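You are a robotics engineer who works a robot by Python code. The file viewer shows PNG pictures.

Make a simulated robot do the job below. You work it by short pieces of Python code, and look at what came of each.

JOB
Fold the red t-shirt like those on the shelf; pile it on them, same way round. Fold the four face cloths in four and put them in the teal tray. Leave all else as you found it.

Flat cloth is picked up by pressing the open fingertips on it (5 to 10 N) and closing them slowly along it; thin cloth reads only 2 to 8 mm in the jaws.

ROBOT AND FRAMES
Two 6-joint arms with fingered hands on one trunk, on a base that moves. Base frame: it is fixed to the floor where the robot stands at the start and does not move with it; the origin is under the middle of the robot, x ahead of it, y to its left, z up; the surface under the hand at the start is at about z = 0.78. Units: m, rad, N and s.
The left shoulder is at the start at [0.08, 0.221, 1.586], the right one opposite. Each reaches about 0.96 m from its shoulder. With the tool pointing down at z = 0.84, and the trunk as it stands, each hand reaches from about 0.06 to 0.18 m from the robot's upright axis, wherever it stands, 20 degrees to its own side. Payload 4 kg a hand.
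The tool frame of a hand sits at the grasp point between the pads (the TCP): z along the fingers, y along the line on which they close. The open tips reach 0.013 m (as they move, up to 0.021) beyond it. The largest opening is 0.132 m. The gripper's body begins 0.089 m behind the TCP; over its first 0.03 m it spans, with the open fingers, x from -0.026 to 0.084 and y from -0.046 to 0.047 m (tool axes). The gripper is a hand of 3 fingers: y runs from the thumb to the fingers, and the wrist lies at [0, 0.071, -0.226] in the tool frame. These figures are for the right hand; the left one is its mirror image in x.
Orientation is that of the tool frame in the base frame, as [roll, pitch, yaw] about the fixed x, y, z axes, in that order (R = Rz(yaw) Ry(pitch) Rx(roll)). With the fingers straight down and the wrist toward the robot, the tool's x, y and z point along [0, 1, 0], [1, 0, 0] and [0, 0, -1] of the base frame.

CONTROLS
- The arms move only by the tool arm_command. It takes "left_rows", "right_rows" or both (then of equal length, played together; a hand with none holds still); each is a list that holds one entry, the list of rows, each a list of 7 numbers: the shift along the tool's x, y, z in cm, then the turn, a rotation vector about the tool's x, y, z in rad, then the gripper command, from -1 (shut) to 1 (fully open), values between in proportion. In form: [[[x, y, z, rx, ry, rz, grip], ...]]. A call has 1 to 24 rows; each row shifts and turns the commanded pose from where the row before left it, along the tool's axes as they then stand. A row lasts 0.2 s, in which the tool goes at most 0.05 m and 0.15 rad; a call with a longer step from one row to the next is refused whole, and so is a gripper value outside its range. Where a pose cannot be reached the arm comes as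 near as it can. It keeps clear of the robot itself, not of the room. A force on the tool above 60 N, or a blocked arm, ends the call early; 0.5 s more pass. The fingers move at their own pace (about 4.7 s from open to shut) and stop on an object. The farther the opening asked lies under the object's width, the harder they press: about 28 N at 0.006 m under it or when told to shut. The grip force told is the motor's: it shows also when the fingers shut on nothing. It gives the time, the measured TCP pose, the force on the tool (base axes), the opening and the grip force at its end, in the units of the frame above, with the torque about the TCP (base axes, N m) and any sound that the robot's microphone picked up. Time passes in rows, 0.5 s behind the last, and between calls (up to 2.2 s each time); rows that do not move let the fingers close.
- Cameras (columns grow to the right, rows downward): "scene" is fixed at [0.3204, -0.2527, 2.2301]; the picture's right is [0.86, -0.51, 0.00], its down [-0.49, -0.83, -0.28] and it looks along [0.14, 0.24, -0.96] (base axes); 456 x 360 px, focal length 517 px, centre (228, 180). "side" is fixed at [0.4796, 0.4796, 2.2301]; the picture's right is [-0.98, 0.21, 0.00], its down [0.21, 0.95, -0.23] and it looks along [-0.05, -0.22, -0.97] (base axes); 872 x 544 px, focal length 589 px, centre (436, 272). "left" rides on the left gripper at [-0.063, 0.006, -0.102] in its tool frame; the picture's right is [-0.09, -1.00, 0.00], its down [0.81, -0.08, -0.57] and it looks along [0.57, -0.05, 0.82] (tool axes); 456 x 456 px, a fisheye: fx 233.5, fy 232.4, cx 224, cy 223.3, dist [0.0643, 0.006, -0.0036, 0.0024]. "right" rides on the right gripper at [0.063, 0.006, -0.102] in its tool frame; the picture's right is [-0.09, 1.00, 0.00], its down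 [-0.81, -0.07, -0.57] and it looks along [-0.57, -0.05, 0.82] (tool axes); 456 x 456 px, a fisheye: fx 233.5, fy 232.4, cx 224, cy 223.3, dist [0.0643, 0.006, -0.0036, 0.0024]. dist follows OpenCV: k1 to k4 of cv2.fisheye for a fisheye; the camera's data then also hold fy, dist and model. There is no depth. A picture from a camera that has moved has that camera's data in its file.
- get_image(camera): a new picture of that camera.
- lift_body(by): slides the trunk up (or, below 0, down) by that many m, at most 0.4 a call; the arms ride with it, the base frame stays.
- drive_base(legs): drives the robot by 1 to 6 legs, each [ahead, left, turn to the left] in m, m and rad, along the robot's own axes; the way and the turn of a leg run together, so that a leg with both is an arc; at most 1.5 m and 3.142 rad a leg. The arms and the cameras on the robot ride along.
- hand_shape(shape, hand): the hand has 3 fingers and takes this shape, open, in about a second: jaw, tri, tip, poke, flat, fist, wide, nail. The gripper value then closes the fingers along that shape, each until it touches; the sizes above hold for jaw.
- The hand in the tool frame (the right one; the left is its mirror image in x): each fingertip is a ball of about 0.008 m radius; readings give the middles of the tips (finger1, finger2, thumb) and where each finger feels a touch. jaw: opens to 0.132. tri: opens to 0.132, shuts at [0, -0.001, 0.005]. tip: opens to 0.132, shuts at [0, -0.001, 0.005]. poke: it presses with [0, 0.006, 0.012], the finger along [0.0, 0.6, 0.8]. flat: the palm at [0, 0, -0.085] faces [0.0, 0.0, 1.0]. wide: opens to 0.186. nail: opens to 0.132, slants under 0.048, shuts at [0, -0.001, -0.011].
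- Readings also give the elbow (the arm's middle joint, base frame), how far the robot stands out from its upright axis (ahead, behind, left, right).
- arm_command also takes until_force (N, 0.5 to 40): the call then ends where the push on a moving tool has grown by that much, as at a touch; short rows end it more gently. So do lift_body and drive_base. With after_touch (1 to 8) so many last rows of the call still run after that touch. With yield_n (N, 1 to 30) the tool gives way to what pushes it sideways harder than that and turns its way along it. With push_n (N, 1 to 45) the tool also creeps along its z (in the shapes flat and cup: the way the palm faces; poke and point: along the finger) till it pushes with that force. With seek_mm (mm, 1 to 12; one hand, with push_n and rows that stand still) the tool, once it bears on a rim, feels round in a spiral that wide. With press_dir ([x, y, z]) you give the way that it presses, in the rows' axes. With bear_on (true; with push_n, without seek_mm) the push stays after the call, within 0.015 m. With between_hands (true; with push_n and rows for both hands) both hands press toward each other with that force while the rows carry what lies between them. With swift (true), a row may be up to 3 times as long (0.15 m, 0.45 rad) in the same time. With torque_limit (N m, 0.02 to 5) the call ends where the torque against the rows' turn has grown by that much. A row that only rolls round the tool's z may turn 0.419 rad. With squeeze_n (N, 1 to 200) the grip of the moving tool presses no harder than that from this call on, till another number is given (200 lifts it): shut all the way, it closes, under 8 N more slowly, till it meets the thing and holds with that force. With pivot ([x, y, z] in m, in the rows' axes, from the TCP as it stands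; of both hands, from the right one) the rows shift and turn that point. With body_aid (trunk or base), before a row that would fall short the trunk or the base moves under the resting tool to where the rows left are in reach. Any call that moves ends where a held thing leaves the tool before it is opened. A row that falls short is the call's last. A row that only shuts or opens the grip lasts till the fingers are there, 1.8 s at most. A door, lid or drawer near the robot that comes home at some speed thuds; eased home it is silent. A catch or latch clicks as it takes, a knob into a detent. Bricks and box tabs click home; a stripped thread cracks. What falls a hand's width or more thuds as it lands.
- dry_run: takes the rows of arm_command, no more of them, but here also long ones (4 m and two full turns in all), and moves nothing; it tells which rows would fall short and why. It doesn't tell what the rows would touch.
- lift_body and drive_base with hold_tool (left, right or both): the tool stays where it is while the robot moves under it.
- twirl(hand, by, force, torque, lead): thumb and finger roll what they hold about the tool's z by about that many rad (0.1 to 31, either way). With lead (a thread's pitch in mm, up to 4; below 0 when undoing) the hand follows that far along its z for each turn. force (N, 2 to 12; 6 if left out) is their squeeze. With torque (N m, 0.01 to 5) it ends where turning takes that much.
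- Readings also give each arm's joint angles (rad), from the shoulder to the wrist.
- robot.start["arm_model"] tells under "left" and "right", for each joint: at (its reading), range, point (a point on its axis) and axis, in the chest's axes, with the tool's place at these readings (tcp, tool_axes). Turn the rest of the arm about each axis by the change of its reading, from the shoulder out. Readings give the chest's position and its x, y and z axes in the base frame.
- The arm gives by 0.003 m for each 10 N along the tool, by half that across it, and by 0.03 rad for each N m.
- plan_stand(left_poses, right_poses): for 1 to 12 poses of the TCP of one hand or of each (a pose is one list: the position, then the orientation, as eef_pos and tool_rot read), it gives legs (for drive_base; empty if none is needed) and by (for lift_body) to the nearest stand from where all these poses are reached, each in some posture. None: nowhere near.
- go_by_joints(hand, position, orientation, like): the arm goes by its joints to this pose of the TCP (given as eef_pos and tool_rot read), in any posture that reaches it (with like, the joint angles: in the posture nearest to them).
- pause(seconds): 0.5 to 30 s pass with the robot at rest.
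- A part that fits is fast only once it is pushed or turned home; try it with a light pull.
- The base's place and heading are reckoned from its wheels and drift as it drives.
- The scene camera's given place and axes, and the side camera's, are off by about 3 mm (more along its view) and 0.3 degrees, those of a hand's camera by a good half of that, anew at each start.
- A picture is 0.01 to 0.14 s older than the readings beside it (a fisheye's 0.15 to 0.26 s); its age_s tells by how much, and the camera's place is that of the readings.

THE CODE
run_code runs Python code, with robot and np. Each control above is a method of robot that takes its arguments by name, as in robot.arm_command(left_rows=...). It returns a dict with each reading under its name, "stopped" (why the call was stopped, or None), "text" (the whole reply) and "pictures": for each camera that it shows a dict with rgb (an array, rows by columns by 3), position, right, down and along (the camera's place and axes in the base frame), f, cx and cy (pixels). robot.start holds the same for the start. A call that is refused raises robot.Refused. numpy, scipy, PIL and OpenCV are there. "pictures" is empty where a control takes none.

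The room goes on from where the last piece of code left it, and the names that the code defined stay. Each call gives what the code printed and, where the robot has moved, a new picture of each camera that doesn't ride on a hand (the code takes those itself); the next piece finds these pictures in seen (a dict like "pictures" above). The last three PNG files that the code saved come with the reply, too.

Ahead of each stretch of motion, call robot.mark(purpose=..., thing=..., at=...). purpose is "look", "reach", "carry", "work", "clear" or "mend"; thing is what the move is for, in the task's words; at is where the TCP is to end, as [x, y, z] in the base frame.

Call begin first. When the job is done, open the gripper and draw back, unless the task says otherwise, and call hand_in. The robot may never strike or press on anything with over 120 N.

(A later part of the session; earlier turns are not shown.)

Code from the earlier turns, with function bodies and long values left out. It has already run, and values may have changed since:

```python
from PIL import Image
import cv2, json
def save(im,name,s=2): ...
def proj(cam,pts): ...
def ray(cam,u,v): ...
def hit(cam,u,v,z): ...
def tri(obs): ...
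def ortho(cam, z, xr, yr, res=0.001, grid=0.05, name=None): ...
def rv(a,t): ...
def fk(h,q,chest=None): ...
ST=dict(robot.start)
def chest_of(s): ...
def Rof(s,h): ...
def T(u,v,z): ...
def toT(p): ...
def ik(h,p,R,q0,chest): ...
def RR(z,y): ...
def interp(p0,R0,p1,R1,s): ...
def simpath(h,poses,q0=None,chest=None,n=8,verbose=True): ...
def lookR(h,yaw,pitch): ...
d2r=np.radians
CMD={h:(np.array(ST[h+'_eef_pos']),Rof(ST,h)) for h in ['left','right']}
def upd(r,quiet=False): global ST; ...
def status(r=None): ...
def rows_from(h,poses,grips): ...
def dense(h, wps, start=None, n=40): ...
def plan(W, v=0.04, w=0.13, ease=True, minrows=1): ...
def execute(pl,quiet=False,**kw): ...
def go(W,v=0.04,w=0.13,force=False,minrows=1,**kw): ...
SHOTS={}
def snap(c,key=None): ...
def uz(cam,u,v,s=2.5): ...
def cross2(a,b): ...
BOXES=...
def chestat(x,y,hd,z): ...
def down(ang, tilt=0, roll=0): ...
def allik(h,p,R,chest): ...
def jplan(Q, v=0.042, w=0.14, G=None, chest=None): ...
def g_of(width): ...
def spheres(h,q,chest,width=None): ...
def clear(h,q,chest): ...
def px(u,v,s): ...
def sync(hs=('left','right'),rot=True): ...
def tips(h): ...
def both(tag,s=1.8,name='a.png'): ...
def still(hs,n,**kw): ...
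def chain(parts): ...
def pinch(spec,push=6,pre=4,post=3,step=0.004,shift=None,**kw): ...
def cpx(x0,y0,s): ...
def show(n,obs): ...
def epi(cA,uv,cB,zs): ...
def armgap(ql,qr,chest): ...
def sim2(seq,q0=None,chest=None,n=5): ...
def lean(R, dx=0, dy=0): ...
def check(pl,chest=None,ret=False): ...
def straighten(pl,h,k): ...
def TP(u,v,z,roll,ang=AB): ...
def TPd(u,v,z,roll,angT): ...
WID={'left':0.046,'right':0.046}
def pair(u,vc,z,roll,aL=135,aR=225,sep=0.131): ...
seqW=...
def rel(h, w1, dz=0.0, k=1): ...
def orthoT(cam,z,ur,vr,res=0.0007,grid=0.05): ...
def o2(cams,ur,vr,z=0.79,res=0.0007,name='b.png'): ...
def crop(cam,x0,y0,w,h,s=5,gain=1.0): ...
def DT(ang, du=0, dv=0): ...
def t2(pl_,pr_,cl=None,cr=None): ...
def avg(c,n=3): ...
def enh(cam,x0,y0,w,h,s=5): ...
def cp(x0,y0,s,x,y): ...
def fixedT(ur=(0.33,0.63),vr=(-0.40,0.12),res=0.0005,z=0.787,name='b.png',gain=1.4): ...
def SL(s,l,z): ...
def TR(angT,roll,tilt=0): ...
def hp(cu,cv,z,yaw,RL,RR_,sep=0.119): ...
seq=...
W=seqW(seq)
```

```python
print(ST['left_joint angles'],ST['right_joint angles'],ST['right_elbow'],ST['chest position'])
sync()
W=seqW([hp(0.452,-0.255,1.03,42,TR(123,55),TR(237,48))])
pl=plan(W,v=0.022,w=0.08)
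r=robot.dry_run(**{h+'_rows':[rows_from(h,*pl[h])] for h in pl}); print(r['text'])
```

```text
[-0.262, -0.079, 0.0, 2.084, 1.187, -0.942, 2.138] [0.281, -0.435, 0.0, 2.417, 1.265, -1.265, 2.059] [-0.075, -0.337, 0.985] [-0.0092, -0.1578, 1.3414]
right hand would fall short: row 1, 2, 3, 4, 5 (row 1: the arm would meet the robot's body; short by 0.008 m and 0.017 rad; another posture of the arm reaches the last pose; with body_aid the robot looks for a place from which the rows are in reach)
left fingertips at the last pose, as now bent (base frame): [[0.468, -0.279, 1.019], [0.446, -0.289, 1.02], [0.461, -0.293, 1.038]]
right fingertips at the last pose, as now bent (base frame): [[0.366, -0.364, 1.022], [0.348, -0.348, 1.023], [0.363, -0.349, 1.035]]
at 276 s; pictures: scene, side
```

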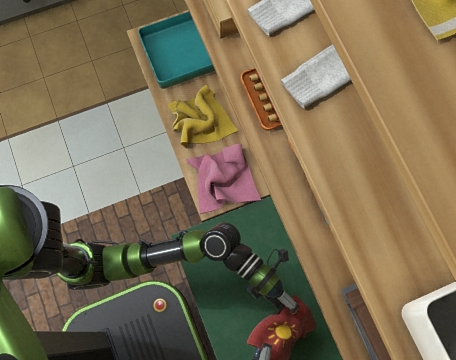

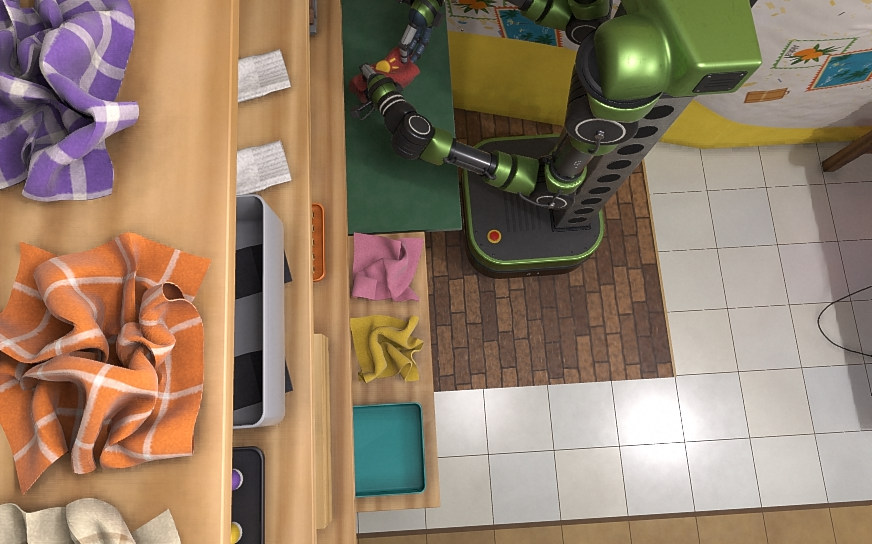

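```python
c0,R0=chest_of(ST); q0={h:np.array(ST[h+'_joint angles']) for h in ['left','right']}
for du,dv in [(-0.07,0.20),(-0.09,0.18)]:
    ch2=(c0+T(du,dv,0)+np.array([0,0,0.244]),R0)
    print('base',du,dv,[np.round(toT(fk(h,q0[h],ch2)[0]),3) for h in q0])
    seq=[hp(0.425,-0.085,1.30,36,TR(120,60),TR(230,52)),hp(0.45,-0.115,1.385,33,TR(120,72),TR(226,64)),
     hp(0.585,-0.115,1.385,16,TR(118,72),TR(216,72)),hp(0.7155,-0.105,1.38,3,TR(118,72),TR(212,72)),
     hp(0.7155,-0.025,1.36,3,TR(116,68),TR(212,68)),hp(0.7155,0.045,1.30,3,TR(114,58),TR(214,58)),hp(0.7155,0.085,1.232,3,TR(114,46),TR(217,45))]
    q2=sim2(seq,q0,ch2)
```

```text
base -0.07 0.2 [array([ 0.442, -0.008,  1.222]), array([ 0.349, -0.071,  1.211])]
err 0.0000 marg 0.11 jump 0.05 (0.102, 'tip', 'shelf1', 'left') (0.069, 'tip', 'tip') [-0.34  0.02  2.09  1.23 -0.76  2.17] [ 0.51 -0.26  2.46  1.48 -1.39  2.2 ]
err 0.0000 marg 0.08 jump 0.03 (0.055, 'fing', 'shelf2', 'left') (0.075, 'tip', 'tip') [-0.39  0.14  2.05  1.37 -0.63  2.11] [ 0.6  -0.15  2.49  1.62 -1.27  2.31]
err 0.0000 marg 0.12 jump 0.12 (0.019, 'palm', 'shelf2', 'left') (0.076, 'fing', 'tip') [-0.31  0.49  1.53  1.65 -0.72  1.82] [ 0.31 -0.02  2.24  1.52 -0.83  2.11]
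err 0.0000 marg 0.39 jump 0.22 (0.02, 'wrist', 'shelf2', 'left') (0.059, 'palm', 'tip') [-0.26  0.91  0.75  1.99 -0.86  1.36] [ 0.15  0.24  1.9   1.46 -0.64  2.01]
err 0.0000 marg 0.66 jump 0.06 (0.026, 'palm', 'shelf2', 'left') (0.059, 'palm', 'tip') [-0.13  0.88  0.81  1.87 -0.99  1.51] [-0.04  0.23  1.9   1.2  -0.52  2.16]
err 0.0000 marg 0.63 jump 0.06 (0.039, 'palm', 'shelf2', 'left') (0.062, 'palm', 'tip') [-0.03  0.91  0.69  1.71 -1.14  1.54] [-0.19  0.25  1.81  0.89 -0.51  2.38]
err 0.0000 marg 0.45 jump 0.06 (0.0, 'tip', 'pile', 'left') (0.061, 'fing', 'tip') [ 0.01  0.99  0.48  1.54 -1.17  1.49] [-0.26  0.32  1.66  0.68 -0.61  2.53]
base -0.09 0.18 [array([ 0.422, -0.028,  1.222]), array([ 0.329, -0.091,  1.211])]
err 0.0000 marg 0.13 jump 0.04 (0.115, 'tip', 'shelf1', 'left') (0.069, 'tip', 'tip') [-0.28  0.05  2.05  1.29 -0.81  2.14] [ 0.4  -0.24  2.44  1.41 -1.3   2.22]
err 0.0000 marg 0.10 jump 0.03 (0.055, 'fing', 'shelf2', 'left') (0.075, 'tip', 'tip') [-0.33  0.17  2.01  1.43 -0.68  2.08] [ 0.49 -0.13  2.47  1.55 -1.19  2.31]
err 0.0000 marg 0.14 jump 0.13 (0.019, 'palm', 'shelf2', 'left') (0.076, 'fing', 'tip') [-0.26  0.53  1.47  1.69 -0.76  1.79] [ 0.24  0.02  2.2   1.47 -0.78  2.11]
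err 0.0000 marg 0.43 jump 0.28 (0.02, 'wrist', 'shelf2', 'left') (0.059, 'palm', 'tip') [-0.22  1.    0.58  2.05 -0.93  1.28] [ 0.1   0.28  1.84  1.45 -0.59  1.99]
err 0.0000 marg 0.56 jump 0.06 (0.026, 'palm', 'shelf2', 'left') (0.059, 'palm', 'tip') [-0.1   0.98  0.62  1.92 -1.05  1.42] [-0.08  0.28  1.83  1.19 -0.48  2.15]
err 0.0000 marg 0.31 jump 0.10 (0.039, 'palm', 'shelf2', 'left') (0.062, 'palm', 'tip') [ 0.    1.09  0.35  1.78 -1.2   1.37] [-0.22  0.31  1.72  0.88 -0.47  2.37]
err 0.0106 marg 0.18 jump 0.14 (0.003, 'tip', 'pile', 'left') (0.053, 'fing', 'tip') [ 0.03  1.12  0.21  1.59 -1.18  1.34] [-0.29  0.38  1.56  0.67 -0.57  2.52]
at 276 s; pictures: none, as the robot has not moved
```

```python
r=robot.lift_body(by=0.05); upd(r,quiet=True)
hd=ST['robot x, y, heading'][2]; d=rv([0,0,1],-hd)@T(-0.06,0.24,0)
r=robot.drive_base(legs=[[float(d[0]),float(d[1]),0.0]]); upd(r,quiet=True); print(r['stopped']); sync(); status()
print(ST['robot x, y, heading'],ST['trunk travel left (down, up)'])
cl,cr=both('h33')
```

```text
None
t=281.6 stopped=None chest z 1.392
  left [ 0.4521 -0.0257  1.0274] T [0.451 0.042 1.027] dcmd [0. 0. 0.] drot 0.000 F [-1.8, -3.1, -1.5] w 0.0148 gf 28.3 (0.069, 'cam', 'shelf1')
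  right [ 0.3503 -0.0748  1.0157] T [ 0.358 -0.022  1.016] dcmd [0. 0. 0.] drot 0.000 F [2.2, 0.7, 0.6] w 0.0104 gf 27.8 (0.171, 'cam', 'shelf1')
[-0.0393, 0.0976, -0.127] [-0.644, 0.196]
at 282 s; pictures: scene, side, a.png
```

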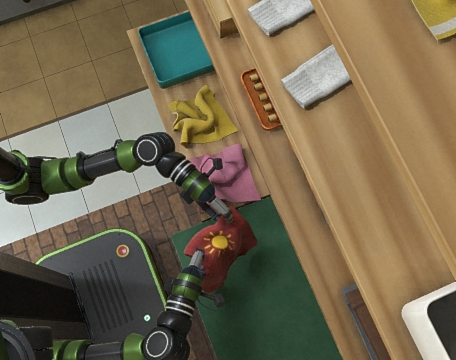

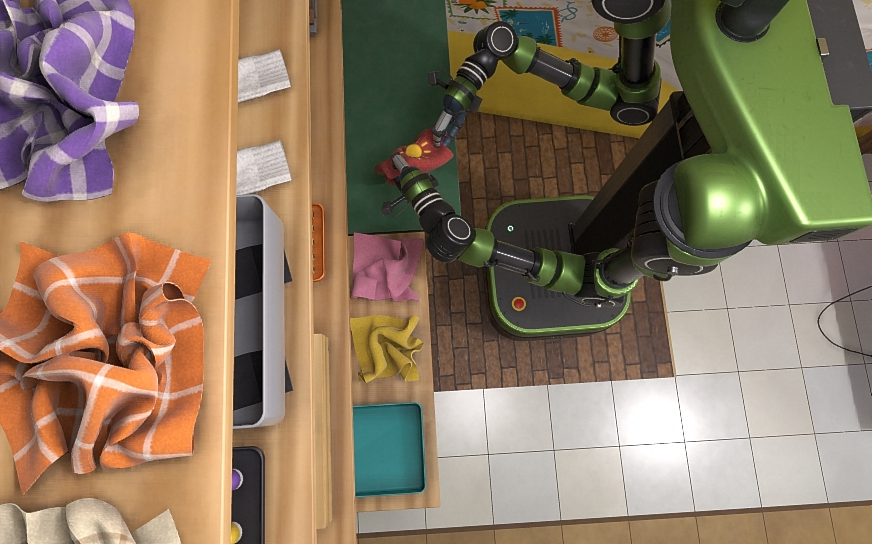

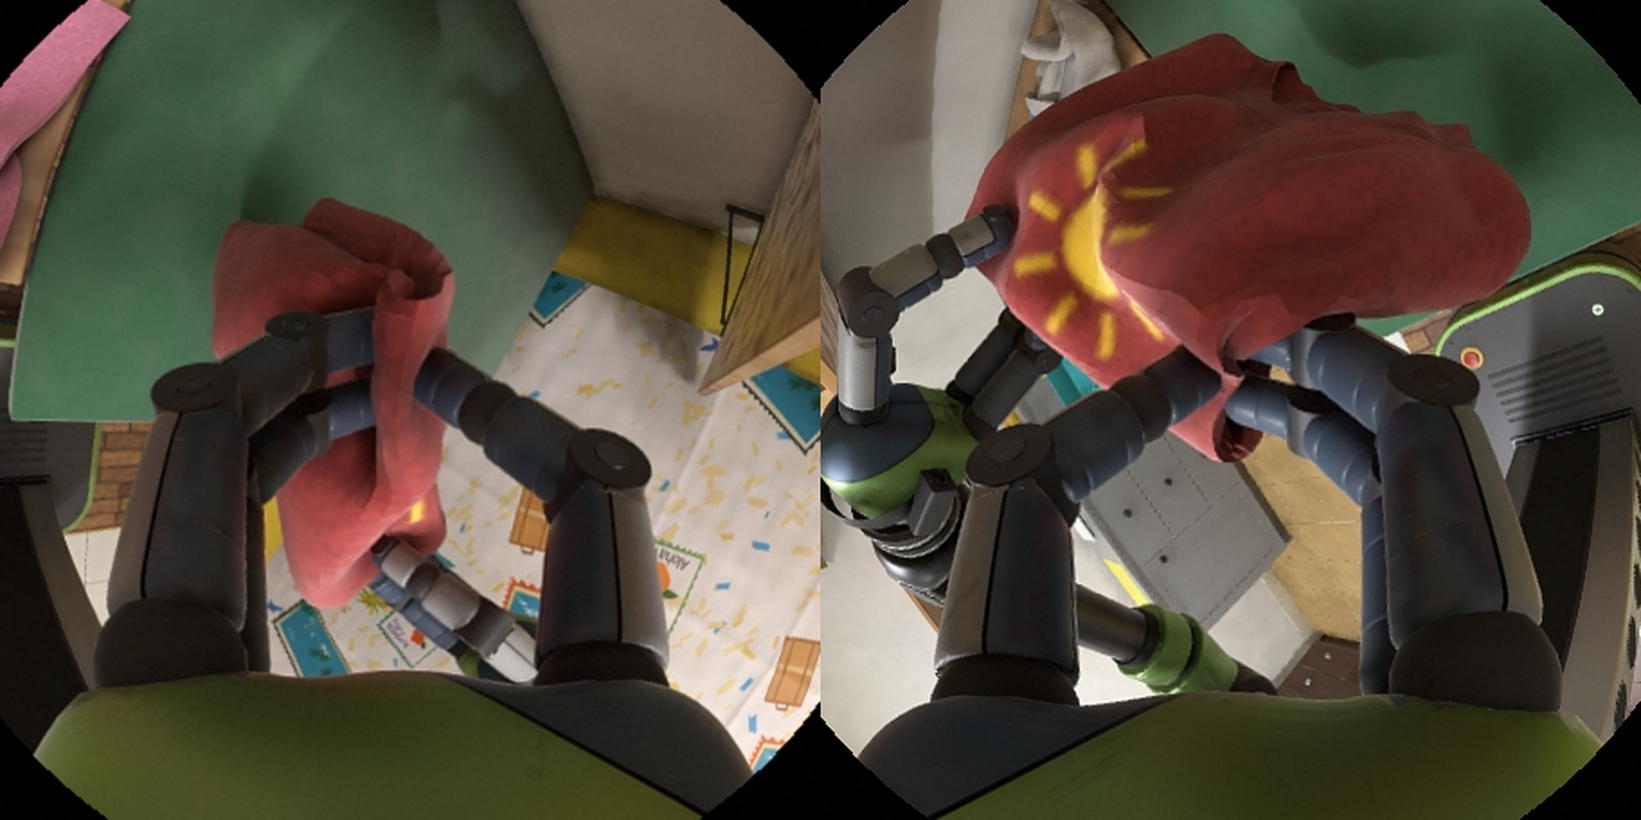

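```python
def overlay(name='b.png',s=6,half=45):
    ims=[]
    for c in ['side','scene']:
        cam=snap(c,c)
        for h in ['left','right']:
            P=np.vstack([tips(h),[snap(h,'tmp')['position']]]); uv=proj(cam,P); c0=np.round(uv.mean(0)).astype(int)
            H,Wd=cam['rgb'].shape[:2]; x0=int(np.clip(c0[0]-half,0,Wd-2*half)); y0=int(np.clip(c0[1]-half,0,H-2*half))
            im=np.ascontiguousarray(crop(cam,x0,y0,2*half,2*half,4,1.3))
            for u,v in uv: cv2.circle(im,(int((u-x0+.5)*4),int((v-y0+.5)*4)),3,(0,255,255),1)
            ims.append(im)
    Image.fromarray(np.hstack(ims)).save(name)
overlay()
c0,R0=chest_of(ST); q0={h:np.array(ST[h+'_joint angles']) for h in ['left','right']}
for dz in [0.03,0.06,0.09,0.12,0.195]: print(dz,[clear(h,q0[h],(c0+[0,0,dz],R0)) for h in q0])
o2([cl],(0.28,0.7),(-0.2,0.25),z=0.78,res=0.0006,name='c.png')
```

```text
0.03 [(0.058, 'cam', 'shelf1'), (0.166, 'cam', 'shelf1')]
0.06 [(0.057, 'cam', 'shelf1'), (0.165, 'cam', 'shelf1')]
0.09 [(0.06, 'cam', 'shelf1'), (0.166, 'cam', 'shelf1')]
0.12 [(0.073, 'cam', 'shelf1'), (0.167, 'tip', 'shelf1')]
0.195 [(0.095, 'tip', 'shelf1'), (0.175, 'tip', 'shelf1')]
at 284 s; pictures: b.png, c.png
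```

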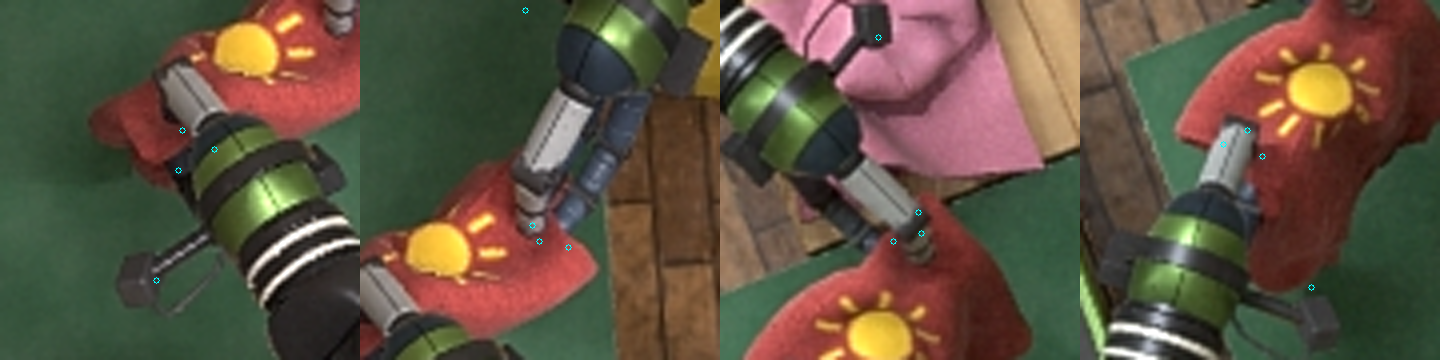

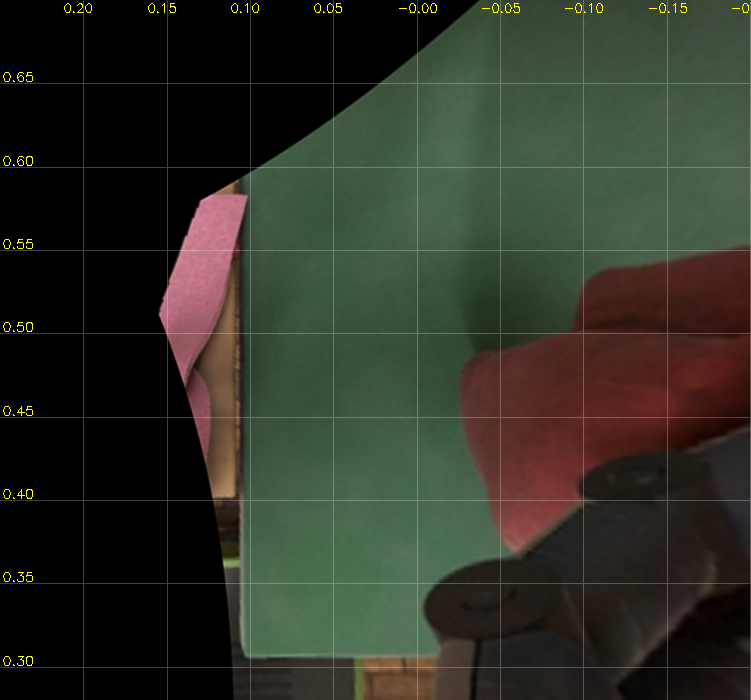

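```python
r=robot.lift_body(by=0.194); upd(r,quiet=True); sync(); status()
def dry(pl):
    N=len(next(iter(pl.values()))[0]); idx=np.unique(np.linspace(0,N-1,min(N,24)).round().astype(int))
    r=robot.dry_run(**{h+'_rows':[rows_from(h,[pl[h][0][i] for i in idx],[pl[h][1][i] for i in idx])] for h in pl})
    t=[l for l in r['text'].split('\n') if 'fingertips' not in l]; print('dry:',t); return not any('short' in l for l in t)
seq=[hp(0.43,-0.04,1.30,35,TR(120,60),TR(230,52)),hp(0.465,-0.09,1.382,30,TR(120,72),TR(224,66))]
W=seqW(seq); pl=plan(W,v=0.025,w=0.08)
ok=check(pl) and dry(pl); print(ok)
if ok:
    execute(pl); cl,cr=both('h34')
```

```text
t=288.9 stopped=None chest z 1.585
  left [ 0.4519 -0.0271  1.2205] T [0.451 0.041 1.22 ] dcmd [0. 0. 0.] drot 0.000 F [-1.8, -2.8, -2.1] w 0.0148 gf 28.1 (0.095, 'tip', 'shelf1')
  right [ 0.3505 -0.0755  1.2089] T [ 0.358 -0.022  1.209] dcmd [0. 0. 0.] drot 0.000 F [1.9, 1.3, 0.1] w 0.0104 gf 28.2 (0.175, 'tip', 'shelf1')
check left 10 rows err 0.0000 marg 0.48 jump 0.04 (0.044, 'fing', 'shelf2') [-0.44  0.19  1.98  1.37 -0.58  2.08] max row 2.4 cm 0.047
check right 10 rows err 0.0000 marg 0.10 jump 0.06 (0.136, 'tip', 'shelf2') [ 0.65 -0.15  2.45  1.67 -1.26  2.26] max row 2.4 cm 0.060
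  arm gap (0.069, 'tip', 'tip')
dry: ['every row is in reach']
True
t=292.4 stopped=None chest z 1.585
  left [ 0.5019 -0.1375  1.3825] T [ 0.517 -0.061  1.382] dcmd [ 0.2 -0.7  0.5] drot 0.004 F [-3.3, -4.5, -1.4] w 0.0144 gf 27.8 (0.043, 'fing', 'shelf2')
  right [ 0.391  -0.1806  1.3826] T [ 0.414 -0.12   1.383] dcmd [ 0.1 -0.4  0.6] drot 0.002 F [1.9, 2.0, 0.3] w 0.0101 gf 27.7 (0.137, 'tip', 'shelf2')
at 292 s; pictures: scene, side, a.png
```

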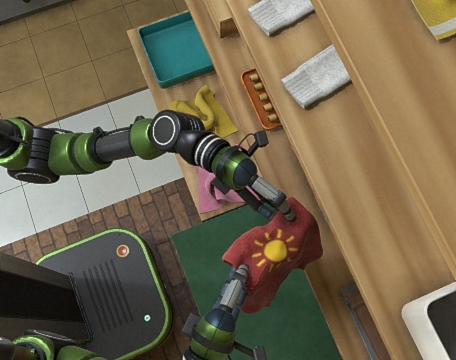

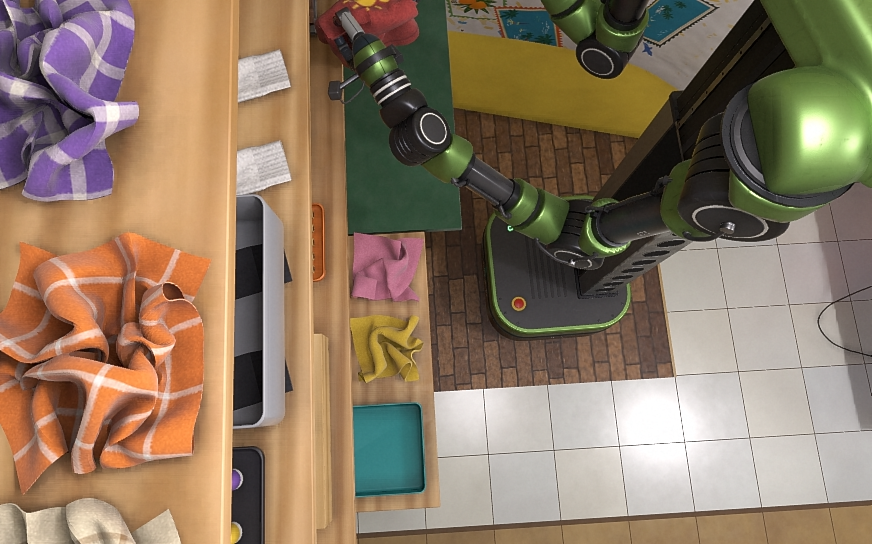

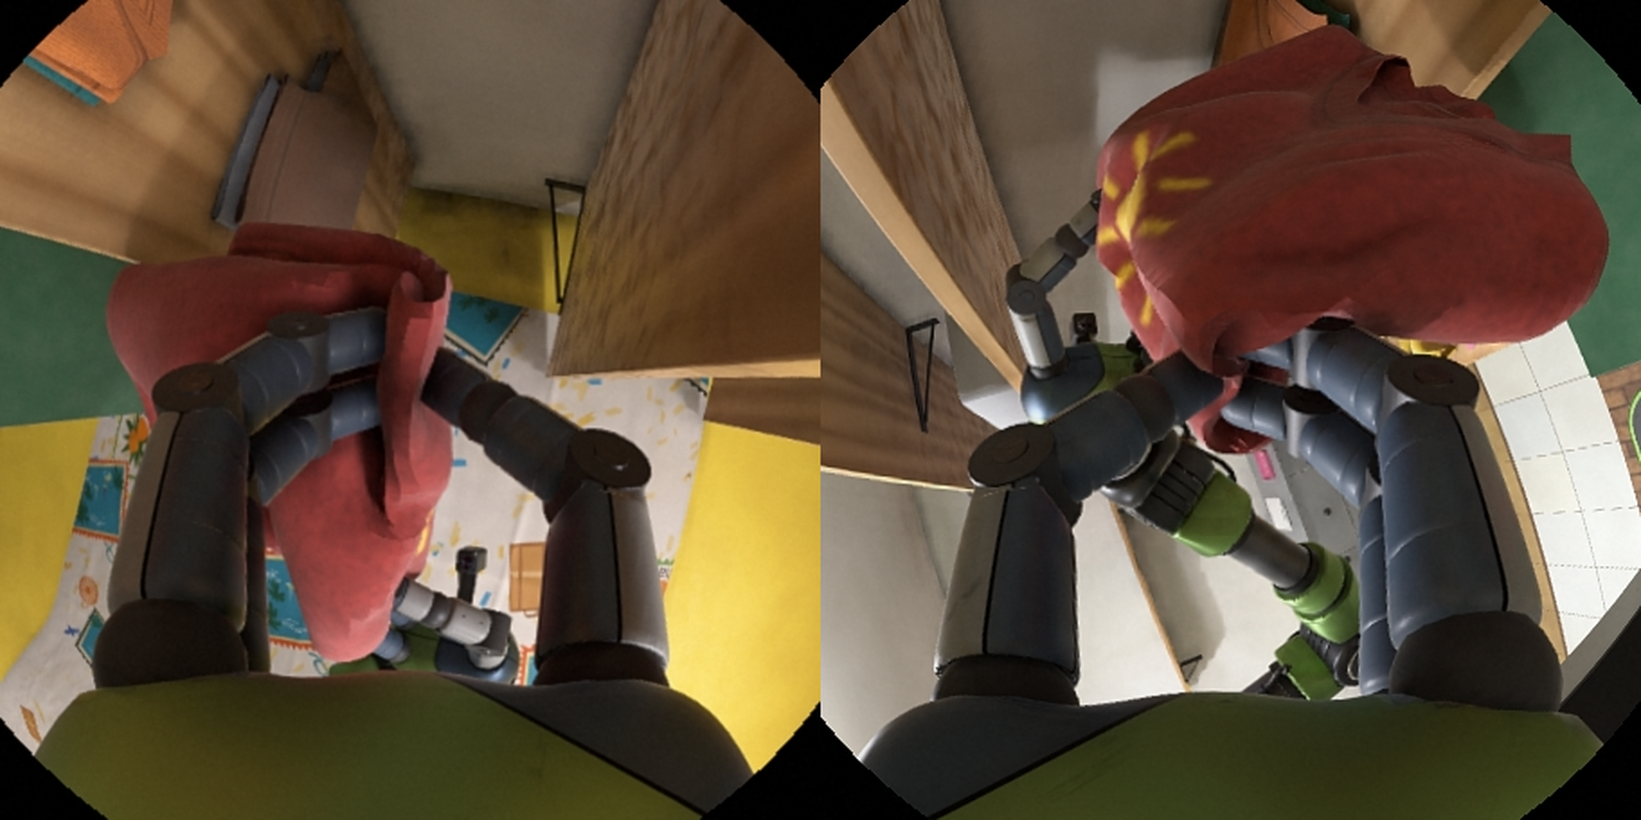

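```python
X,e=tri([(cl,*px(238,228,1.8)),(cr,*px(1335-820.8,27,1.8))]); print('far shoulder',np.round(toT(X),3),e)
s=snap('side','side'); s2=snap('scene','scene')
Image.fromarray(np.hstack([crop(s,305,0,120,100,6,1.3),crop(s2,205,185,130,150,4,1.3)])).save('a.png')
A=orthoT(cl,1.195,(0.5,0.9),(-0.32,0.16),0.0006,grid=0.05); B=orthoT(SHOTS['L3'],1.195,(0.5,0.9),(-0.32,0.16),0.0006,grid=0.05)
Image.fromarray(np.hstack([A,B])).save('b.png')
```

```text
far shoulder [ 0.574 -0.133  1.258] [array([ 1.9, -1.1]), array([1.6, 1.6])]
at 293 s; pictures: a.png, b.png
```

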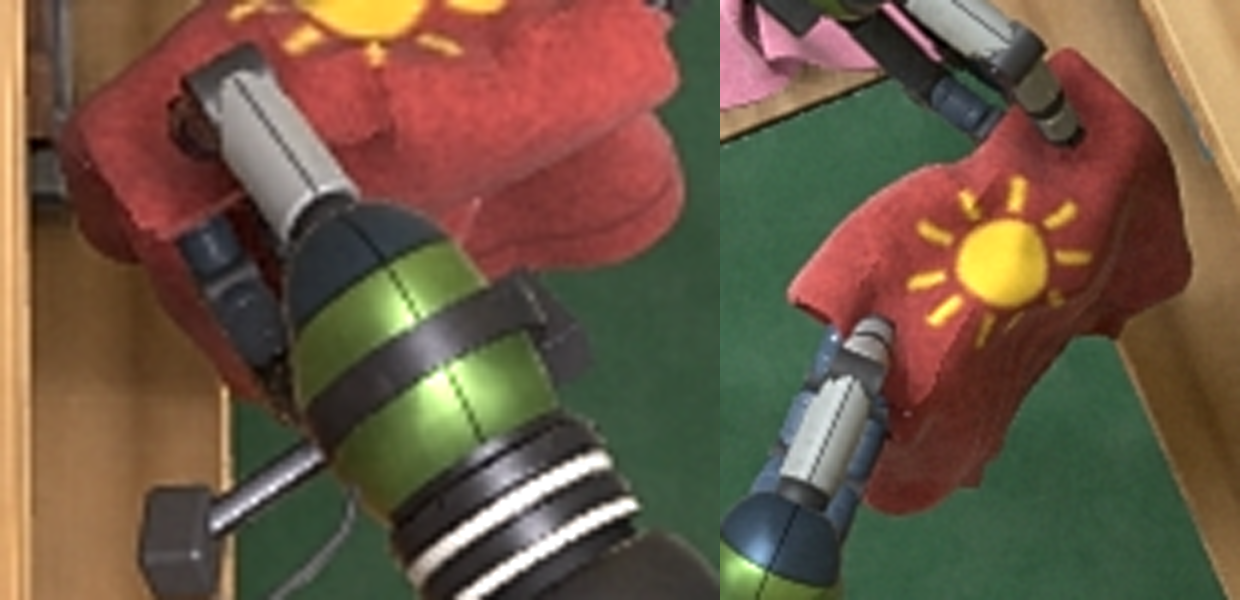

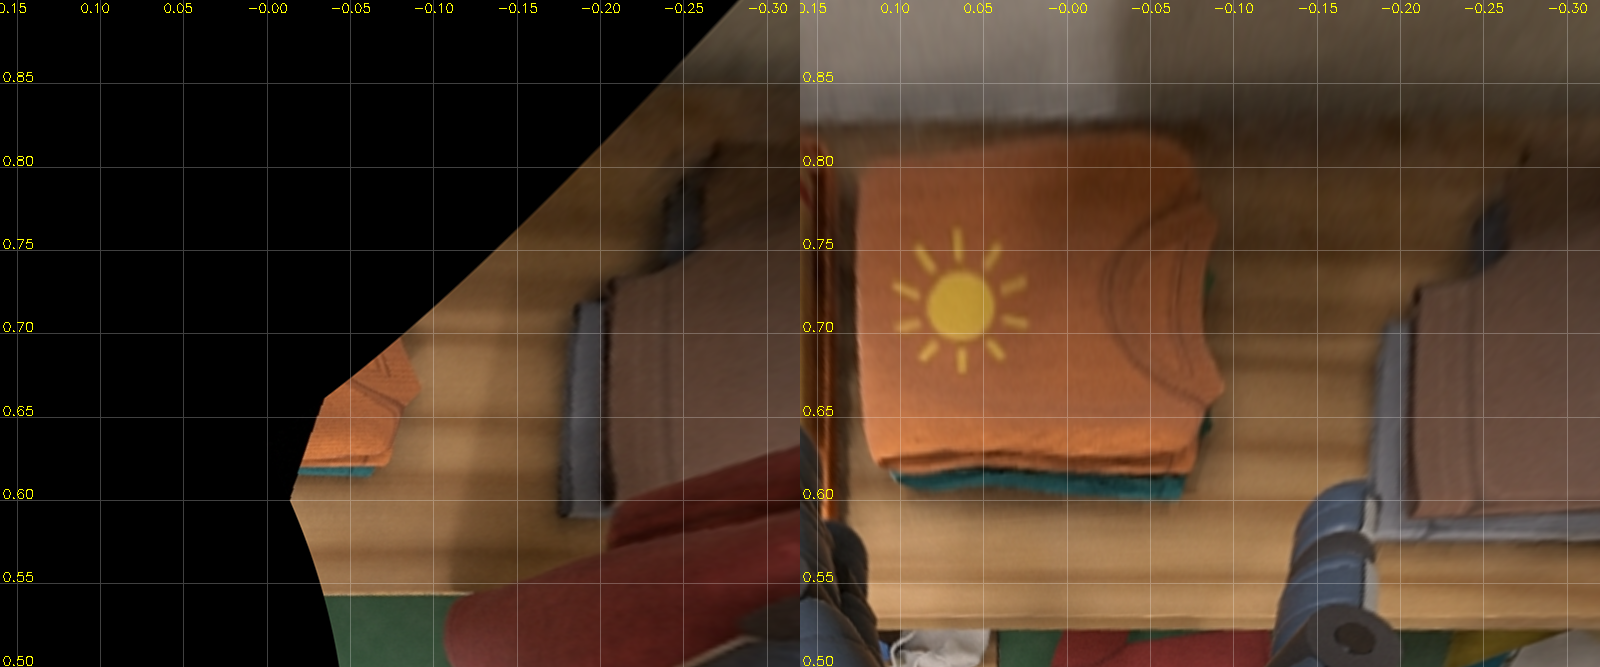

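```python
Image.fromarray(np.hstack([enh(cl,45,110,130,150,5),enh(cr,250,0,200,150,5)])).save('a.png')
off=T(0,0.008,0)
sS=dict(s); sS['position']=np.array(s['position'])+off; sC=dict(s2); sC['position']=np.array(s2['position'])+off
X,e=tri([(cl,*px(122,268,1.8)),(sS,*cp(305,0,6,255,410))]); print('hem far',np.round(toT(X),3),e)
X,e=tri([(cr,*px(1570-820.8,135,1.8)),(sC,*cp(205,185,4,980-720,487))]); print('near collar tip',np.round(toT(X),3),e)
X,e=tri([(cr,*px(1408-820.8,60,1.8)),(sC,*cp(205,185,4,1118-720,338))]); print('far collar tip',np.round(toT(X),3),e)
X,e=tri([(cr,*px(1335-820.8,27,1.8)),(sC,*cp(205,185,4,1190-720,280))]); print('far shoulder',np.round(toT(X),3),e)
X,e=tri([(cr,*px(1600-820.8,230,1.8)),(sC,*cp(205,185,4,895-720,512))]); print('near shoulder',np.round(toT(X),3),e)
```

```text
hem far [ 0.536 -0.103  1.204] [array([-1.3,  1.6]), array([-1. , -0.5])]
near collar tip [ 0.442 -0.186  1.265] [array([-0.2,  4.2]), array([1.3, 0.5])]
far collar tip [ 0.529 -0.146  1.25 ] [array([-0.1,  1.5]), array([0.6, 0.3])]
far shoulder [ 0.569 -0.136  1.264] [array([-0.1,  2. ]), array([0.9, 0.6])]
near shoulder [ 0.405 -0.182  1.28 ] [array([ 2.6, 10.7]), array([ 3.2, -0.3])]
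at 293 s; pictures: a.png
```

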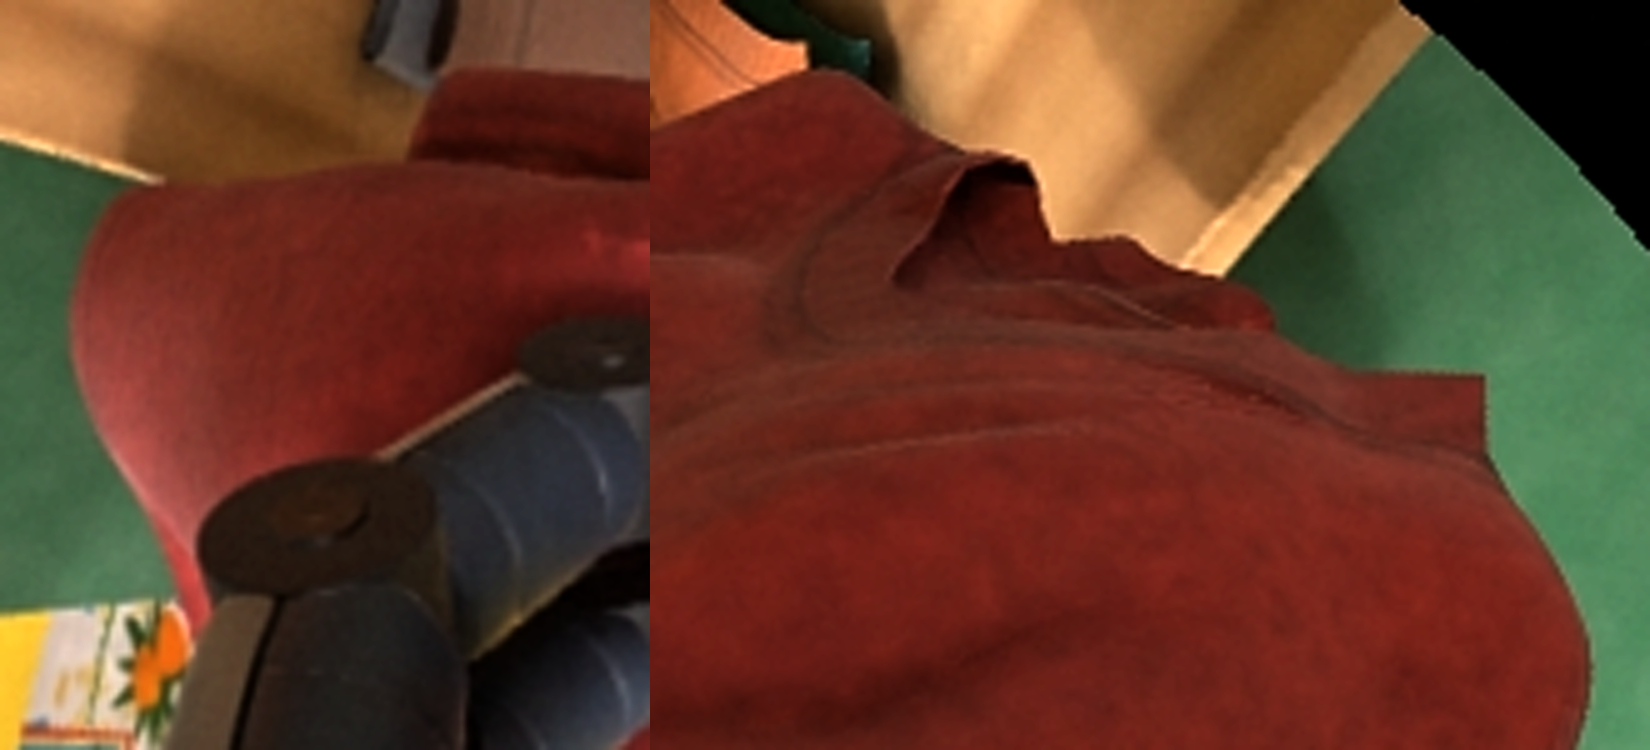

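```python
seq=[hp(0.585,-0.098,1.384,18,TR(118,73),TR(217,72)),hp(0.695,-0.085,1.384,9,TR(118,73),TR(213,72)),hp(0.710,-0.045,1.378,8,TR(117,71),TR(212,69)),
     hp(0.710,0.0,1.358,8,TR(116,66),TR(212,64)),hp(0.710,0.045,1.318,8,TR(114,58),TR(214,56))]
W=seqW(seq); pl=plan(W,v=0.022,w=0.08)
ok=check(pl) and dry(pl); print(ok)
if ok:
    execute(pl); cl,cr=both('h35'); o2([cl,cr],(0.55,0.88),(-0.2,0.2),z=1.2,res=0.0006)
```

```text
check left 19 rows err 0.0000 marg 0.62 jump 0.13 (0.022, 'palm', 'shelf2') [-0.1   0.86  0.85  1.66 -1.06  1.65] max row 2.2 cm 0.052
check right 19 rows err 0.0000 marg 0.13 jump 0.10 (0.02, 'palm', 'shelf2') [-0.07  0.24  1.91  0.89 -0.67  2.43] max row 2.2 cm 0.052
  arm gap (0.068, 'palm', 'tip')
dry: ['every row is in reach']
True
t=297.8 stopped=None chest z 1.585
  left [ 0.7687 -0.0615  1.3192] T [0.769 0.054 1.319] dcmd [0.5 0.8 1.2] drot 0.006 F [-2.8, -3.5, -1.0] w 0.014 gf 28.0 (0.037, 'wrist', 'shelf2')
  right [ 0.6499 -0.0617  1.3186] T [0.652 0.036 1.319] dcmd [ 0.7 -0.6  0.6] drot 0.003 F [1.6, 1.4, -0.1] w 0.0094 gf 28.3 (0.043, 'wrist', 'shelf2')
at 298 s; pictures: scene, side, a.png, b.png
```

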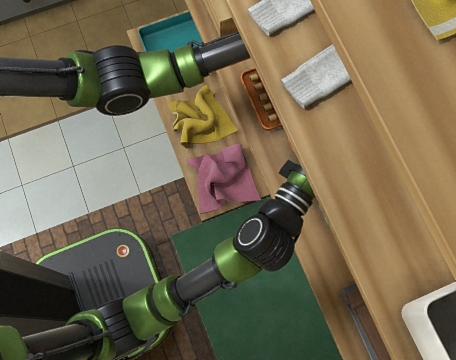

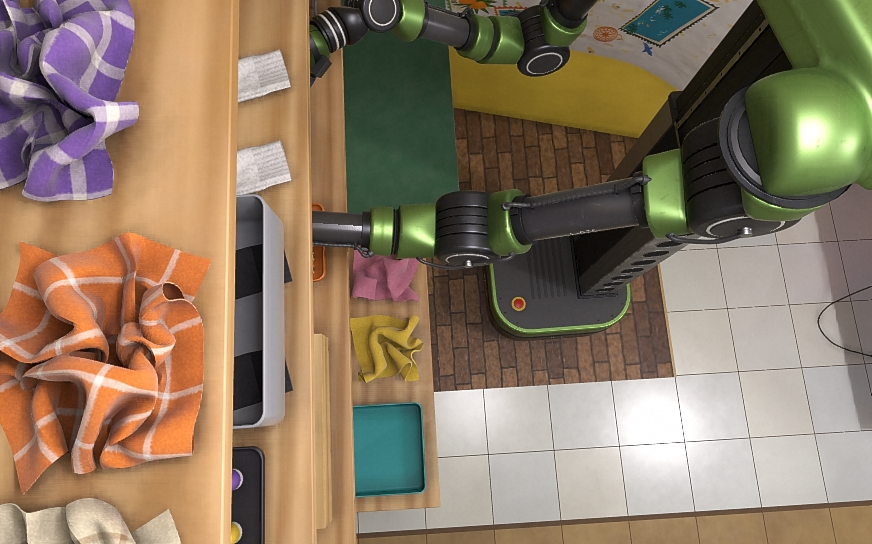

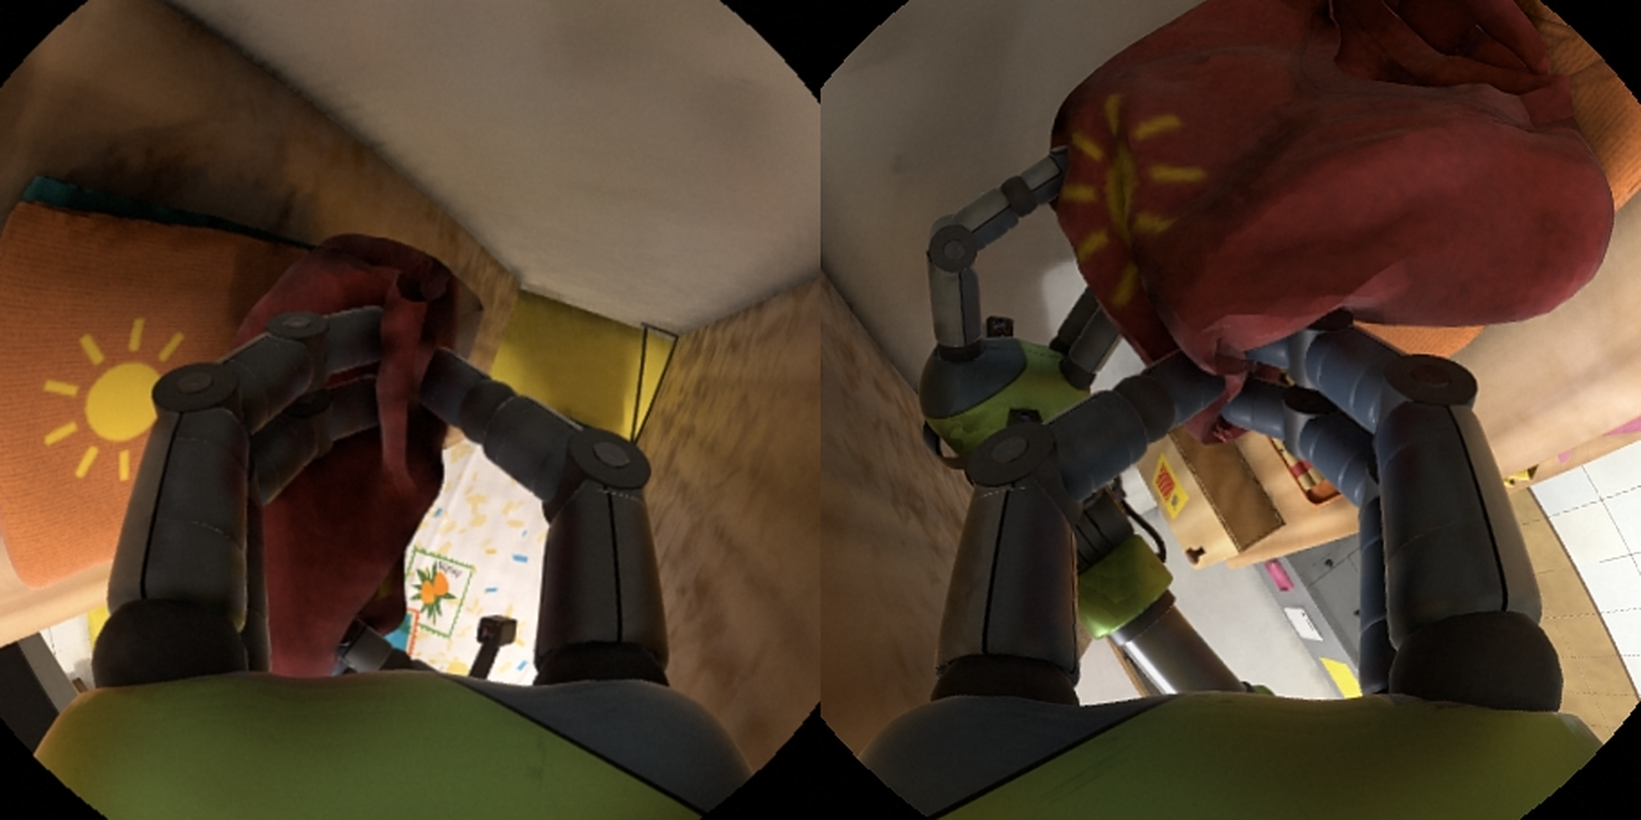

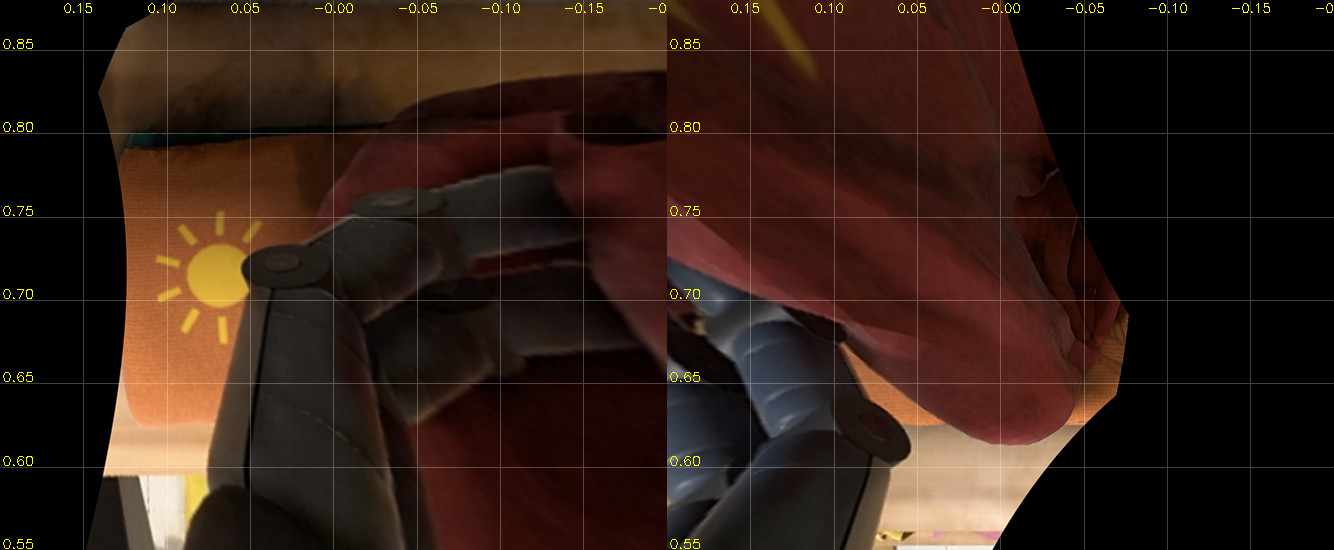

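```python
seq=[hp(0.710,0.076,1.27,8,TR(114,50),TR(215,47)),hp(0.710,0.088,1.229,8,TR(114,42),TR(216,38))]
W=seqW(seq); pl=plan(W,v=0.016,w=0.07)
BOXES['pile']=([0.625,-0.09,1.16],[0.80,0.125,1.185])
ok=check(pl) and dry(pl); print(ok)
if ok:
    execute(pl); cl,cr=both('h36'); o2([cl,cr],(0.55,0.88),(-0.2,0.2),z=1.21,res=0.0006)
```

```text
check left 8 rows err 0.0000 marg 0.66 jump 0.04 (0.013, 'tip', 'pile') [-0.07  0.9   0.69  1.4  -1.11  1.66] max row 1.4 cm 0.047
check right 8 rows err 0.0000 marg 0.39 jump 0.05 (0.016, 'tip', 'pile') [-0.18  0.3   1.76  0.6  -0.81  2.61] max row 1.4 cm 0.053
  arm gap (0.062, 'palm', 'fing')
dry: ['every row is in reach']
True
t=299.9 stopped=None chest z 1.585
  left [ 0.7745 -0.0188  1.2303] T [0.769 0.097 1.23 ] dcmd [-0.2  1.   1.3] drot 0.003 F [-1.8, -2.6, -0.2] w 0.0133 gf 28.4 (0.016, 'tip', 'pile')
  right [ 0.6555 -0.0196  1.2304] T [0.651 0.079 1.23 ] dcmd [-0.2 -1.1  1.4] drot 0.004 F [1.6, 1.2, 1.3] w 0.0097 gf 27.8 (0.017, 'tip', 'pile')
at 300 s; pictures: scene, side, a.png, b.png
```

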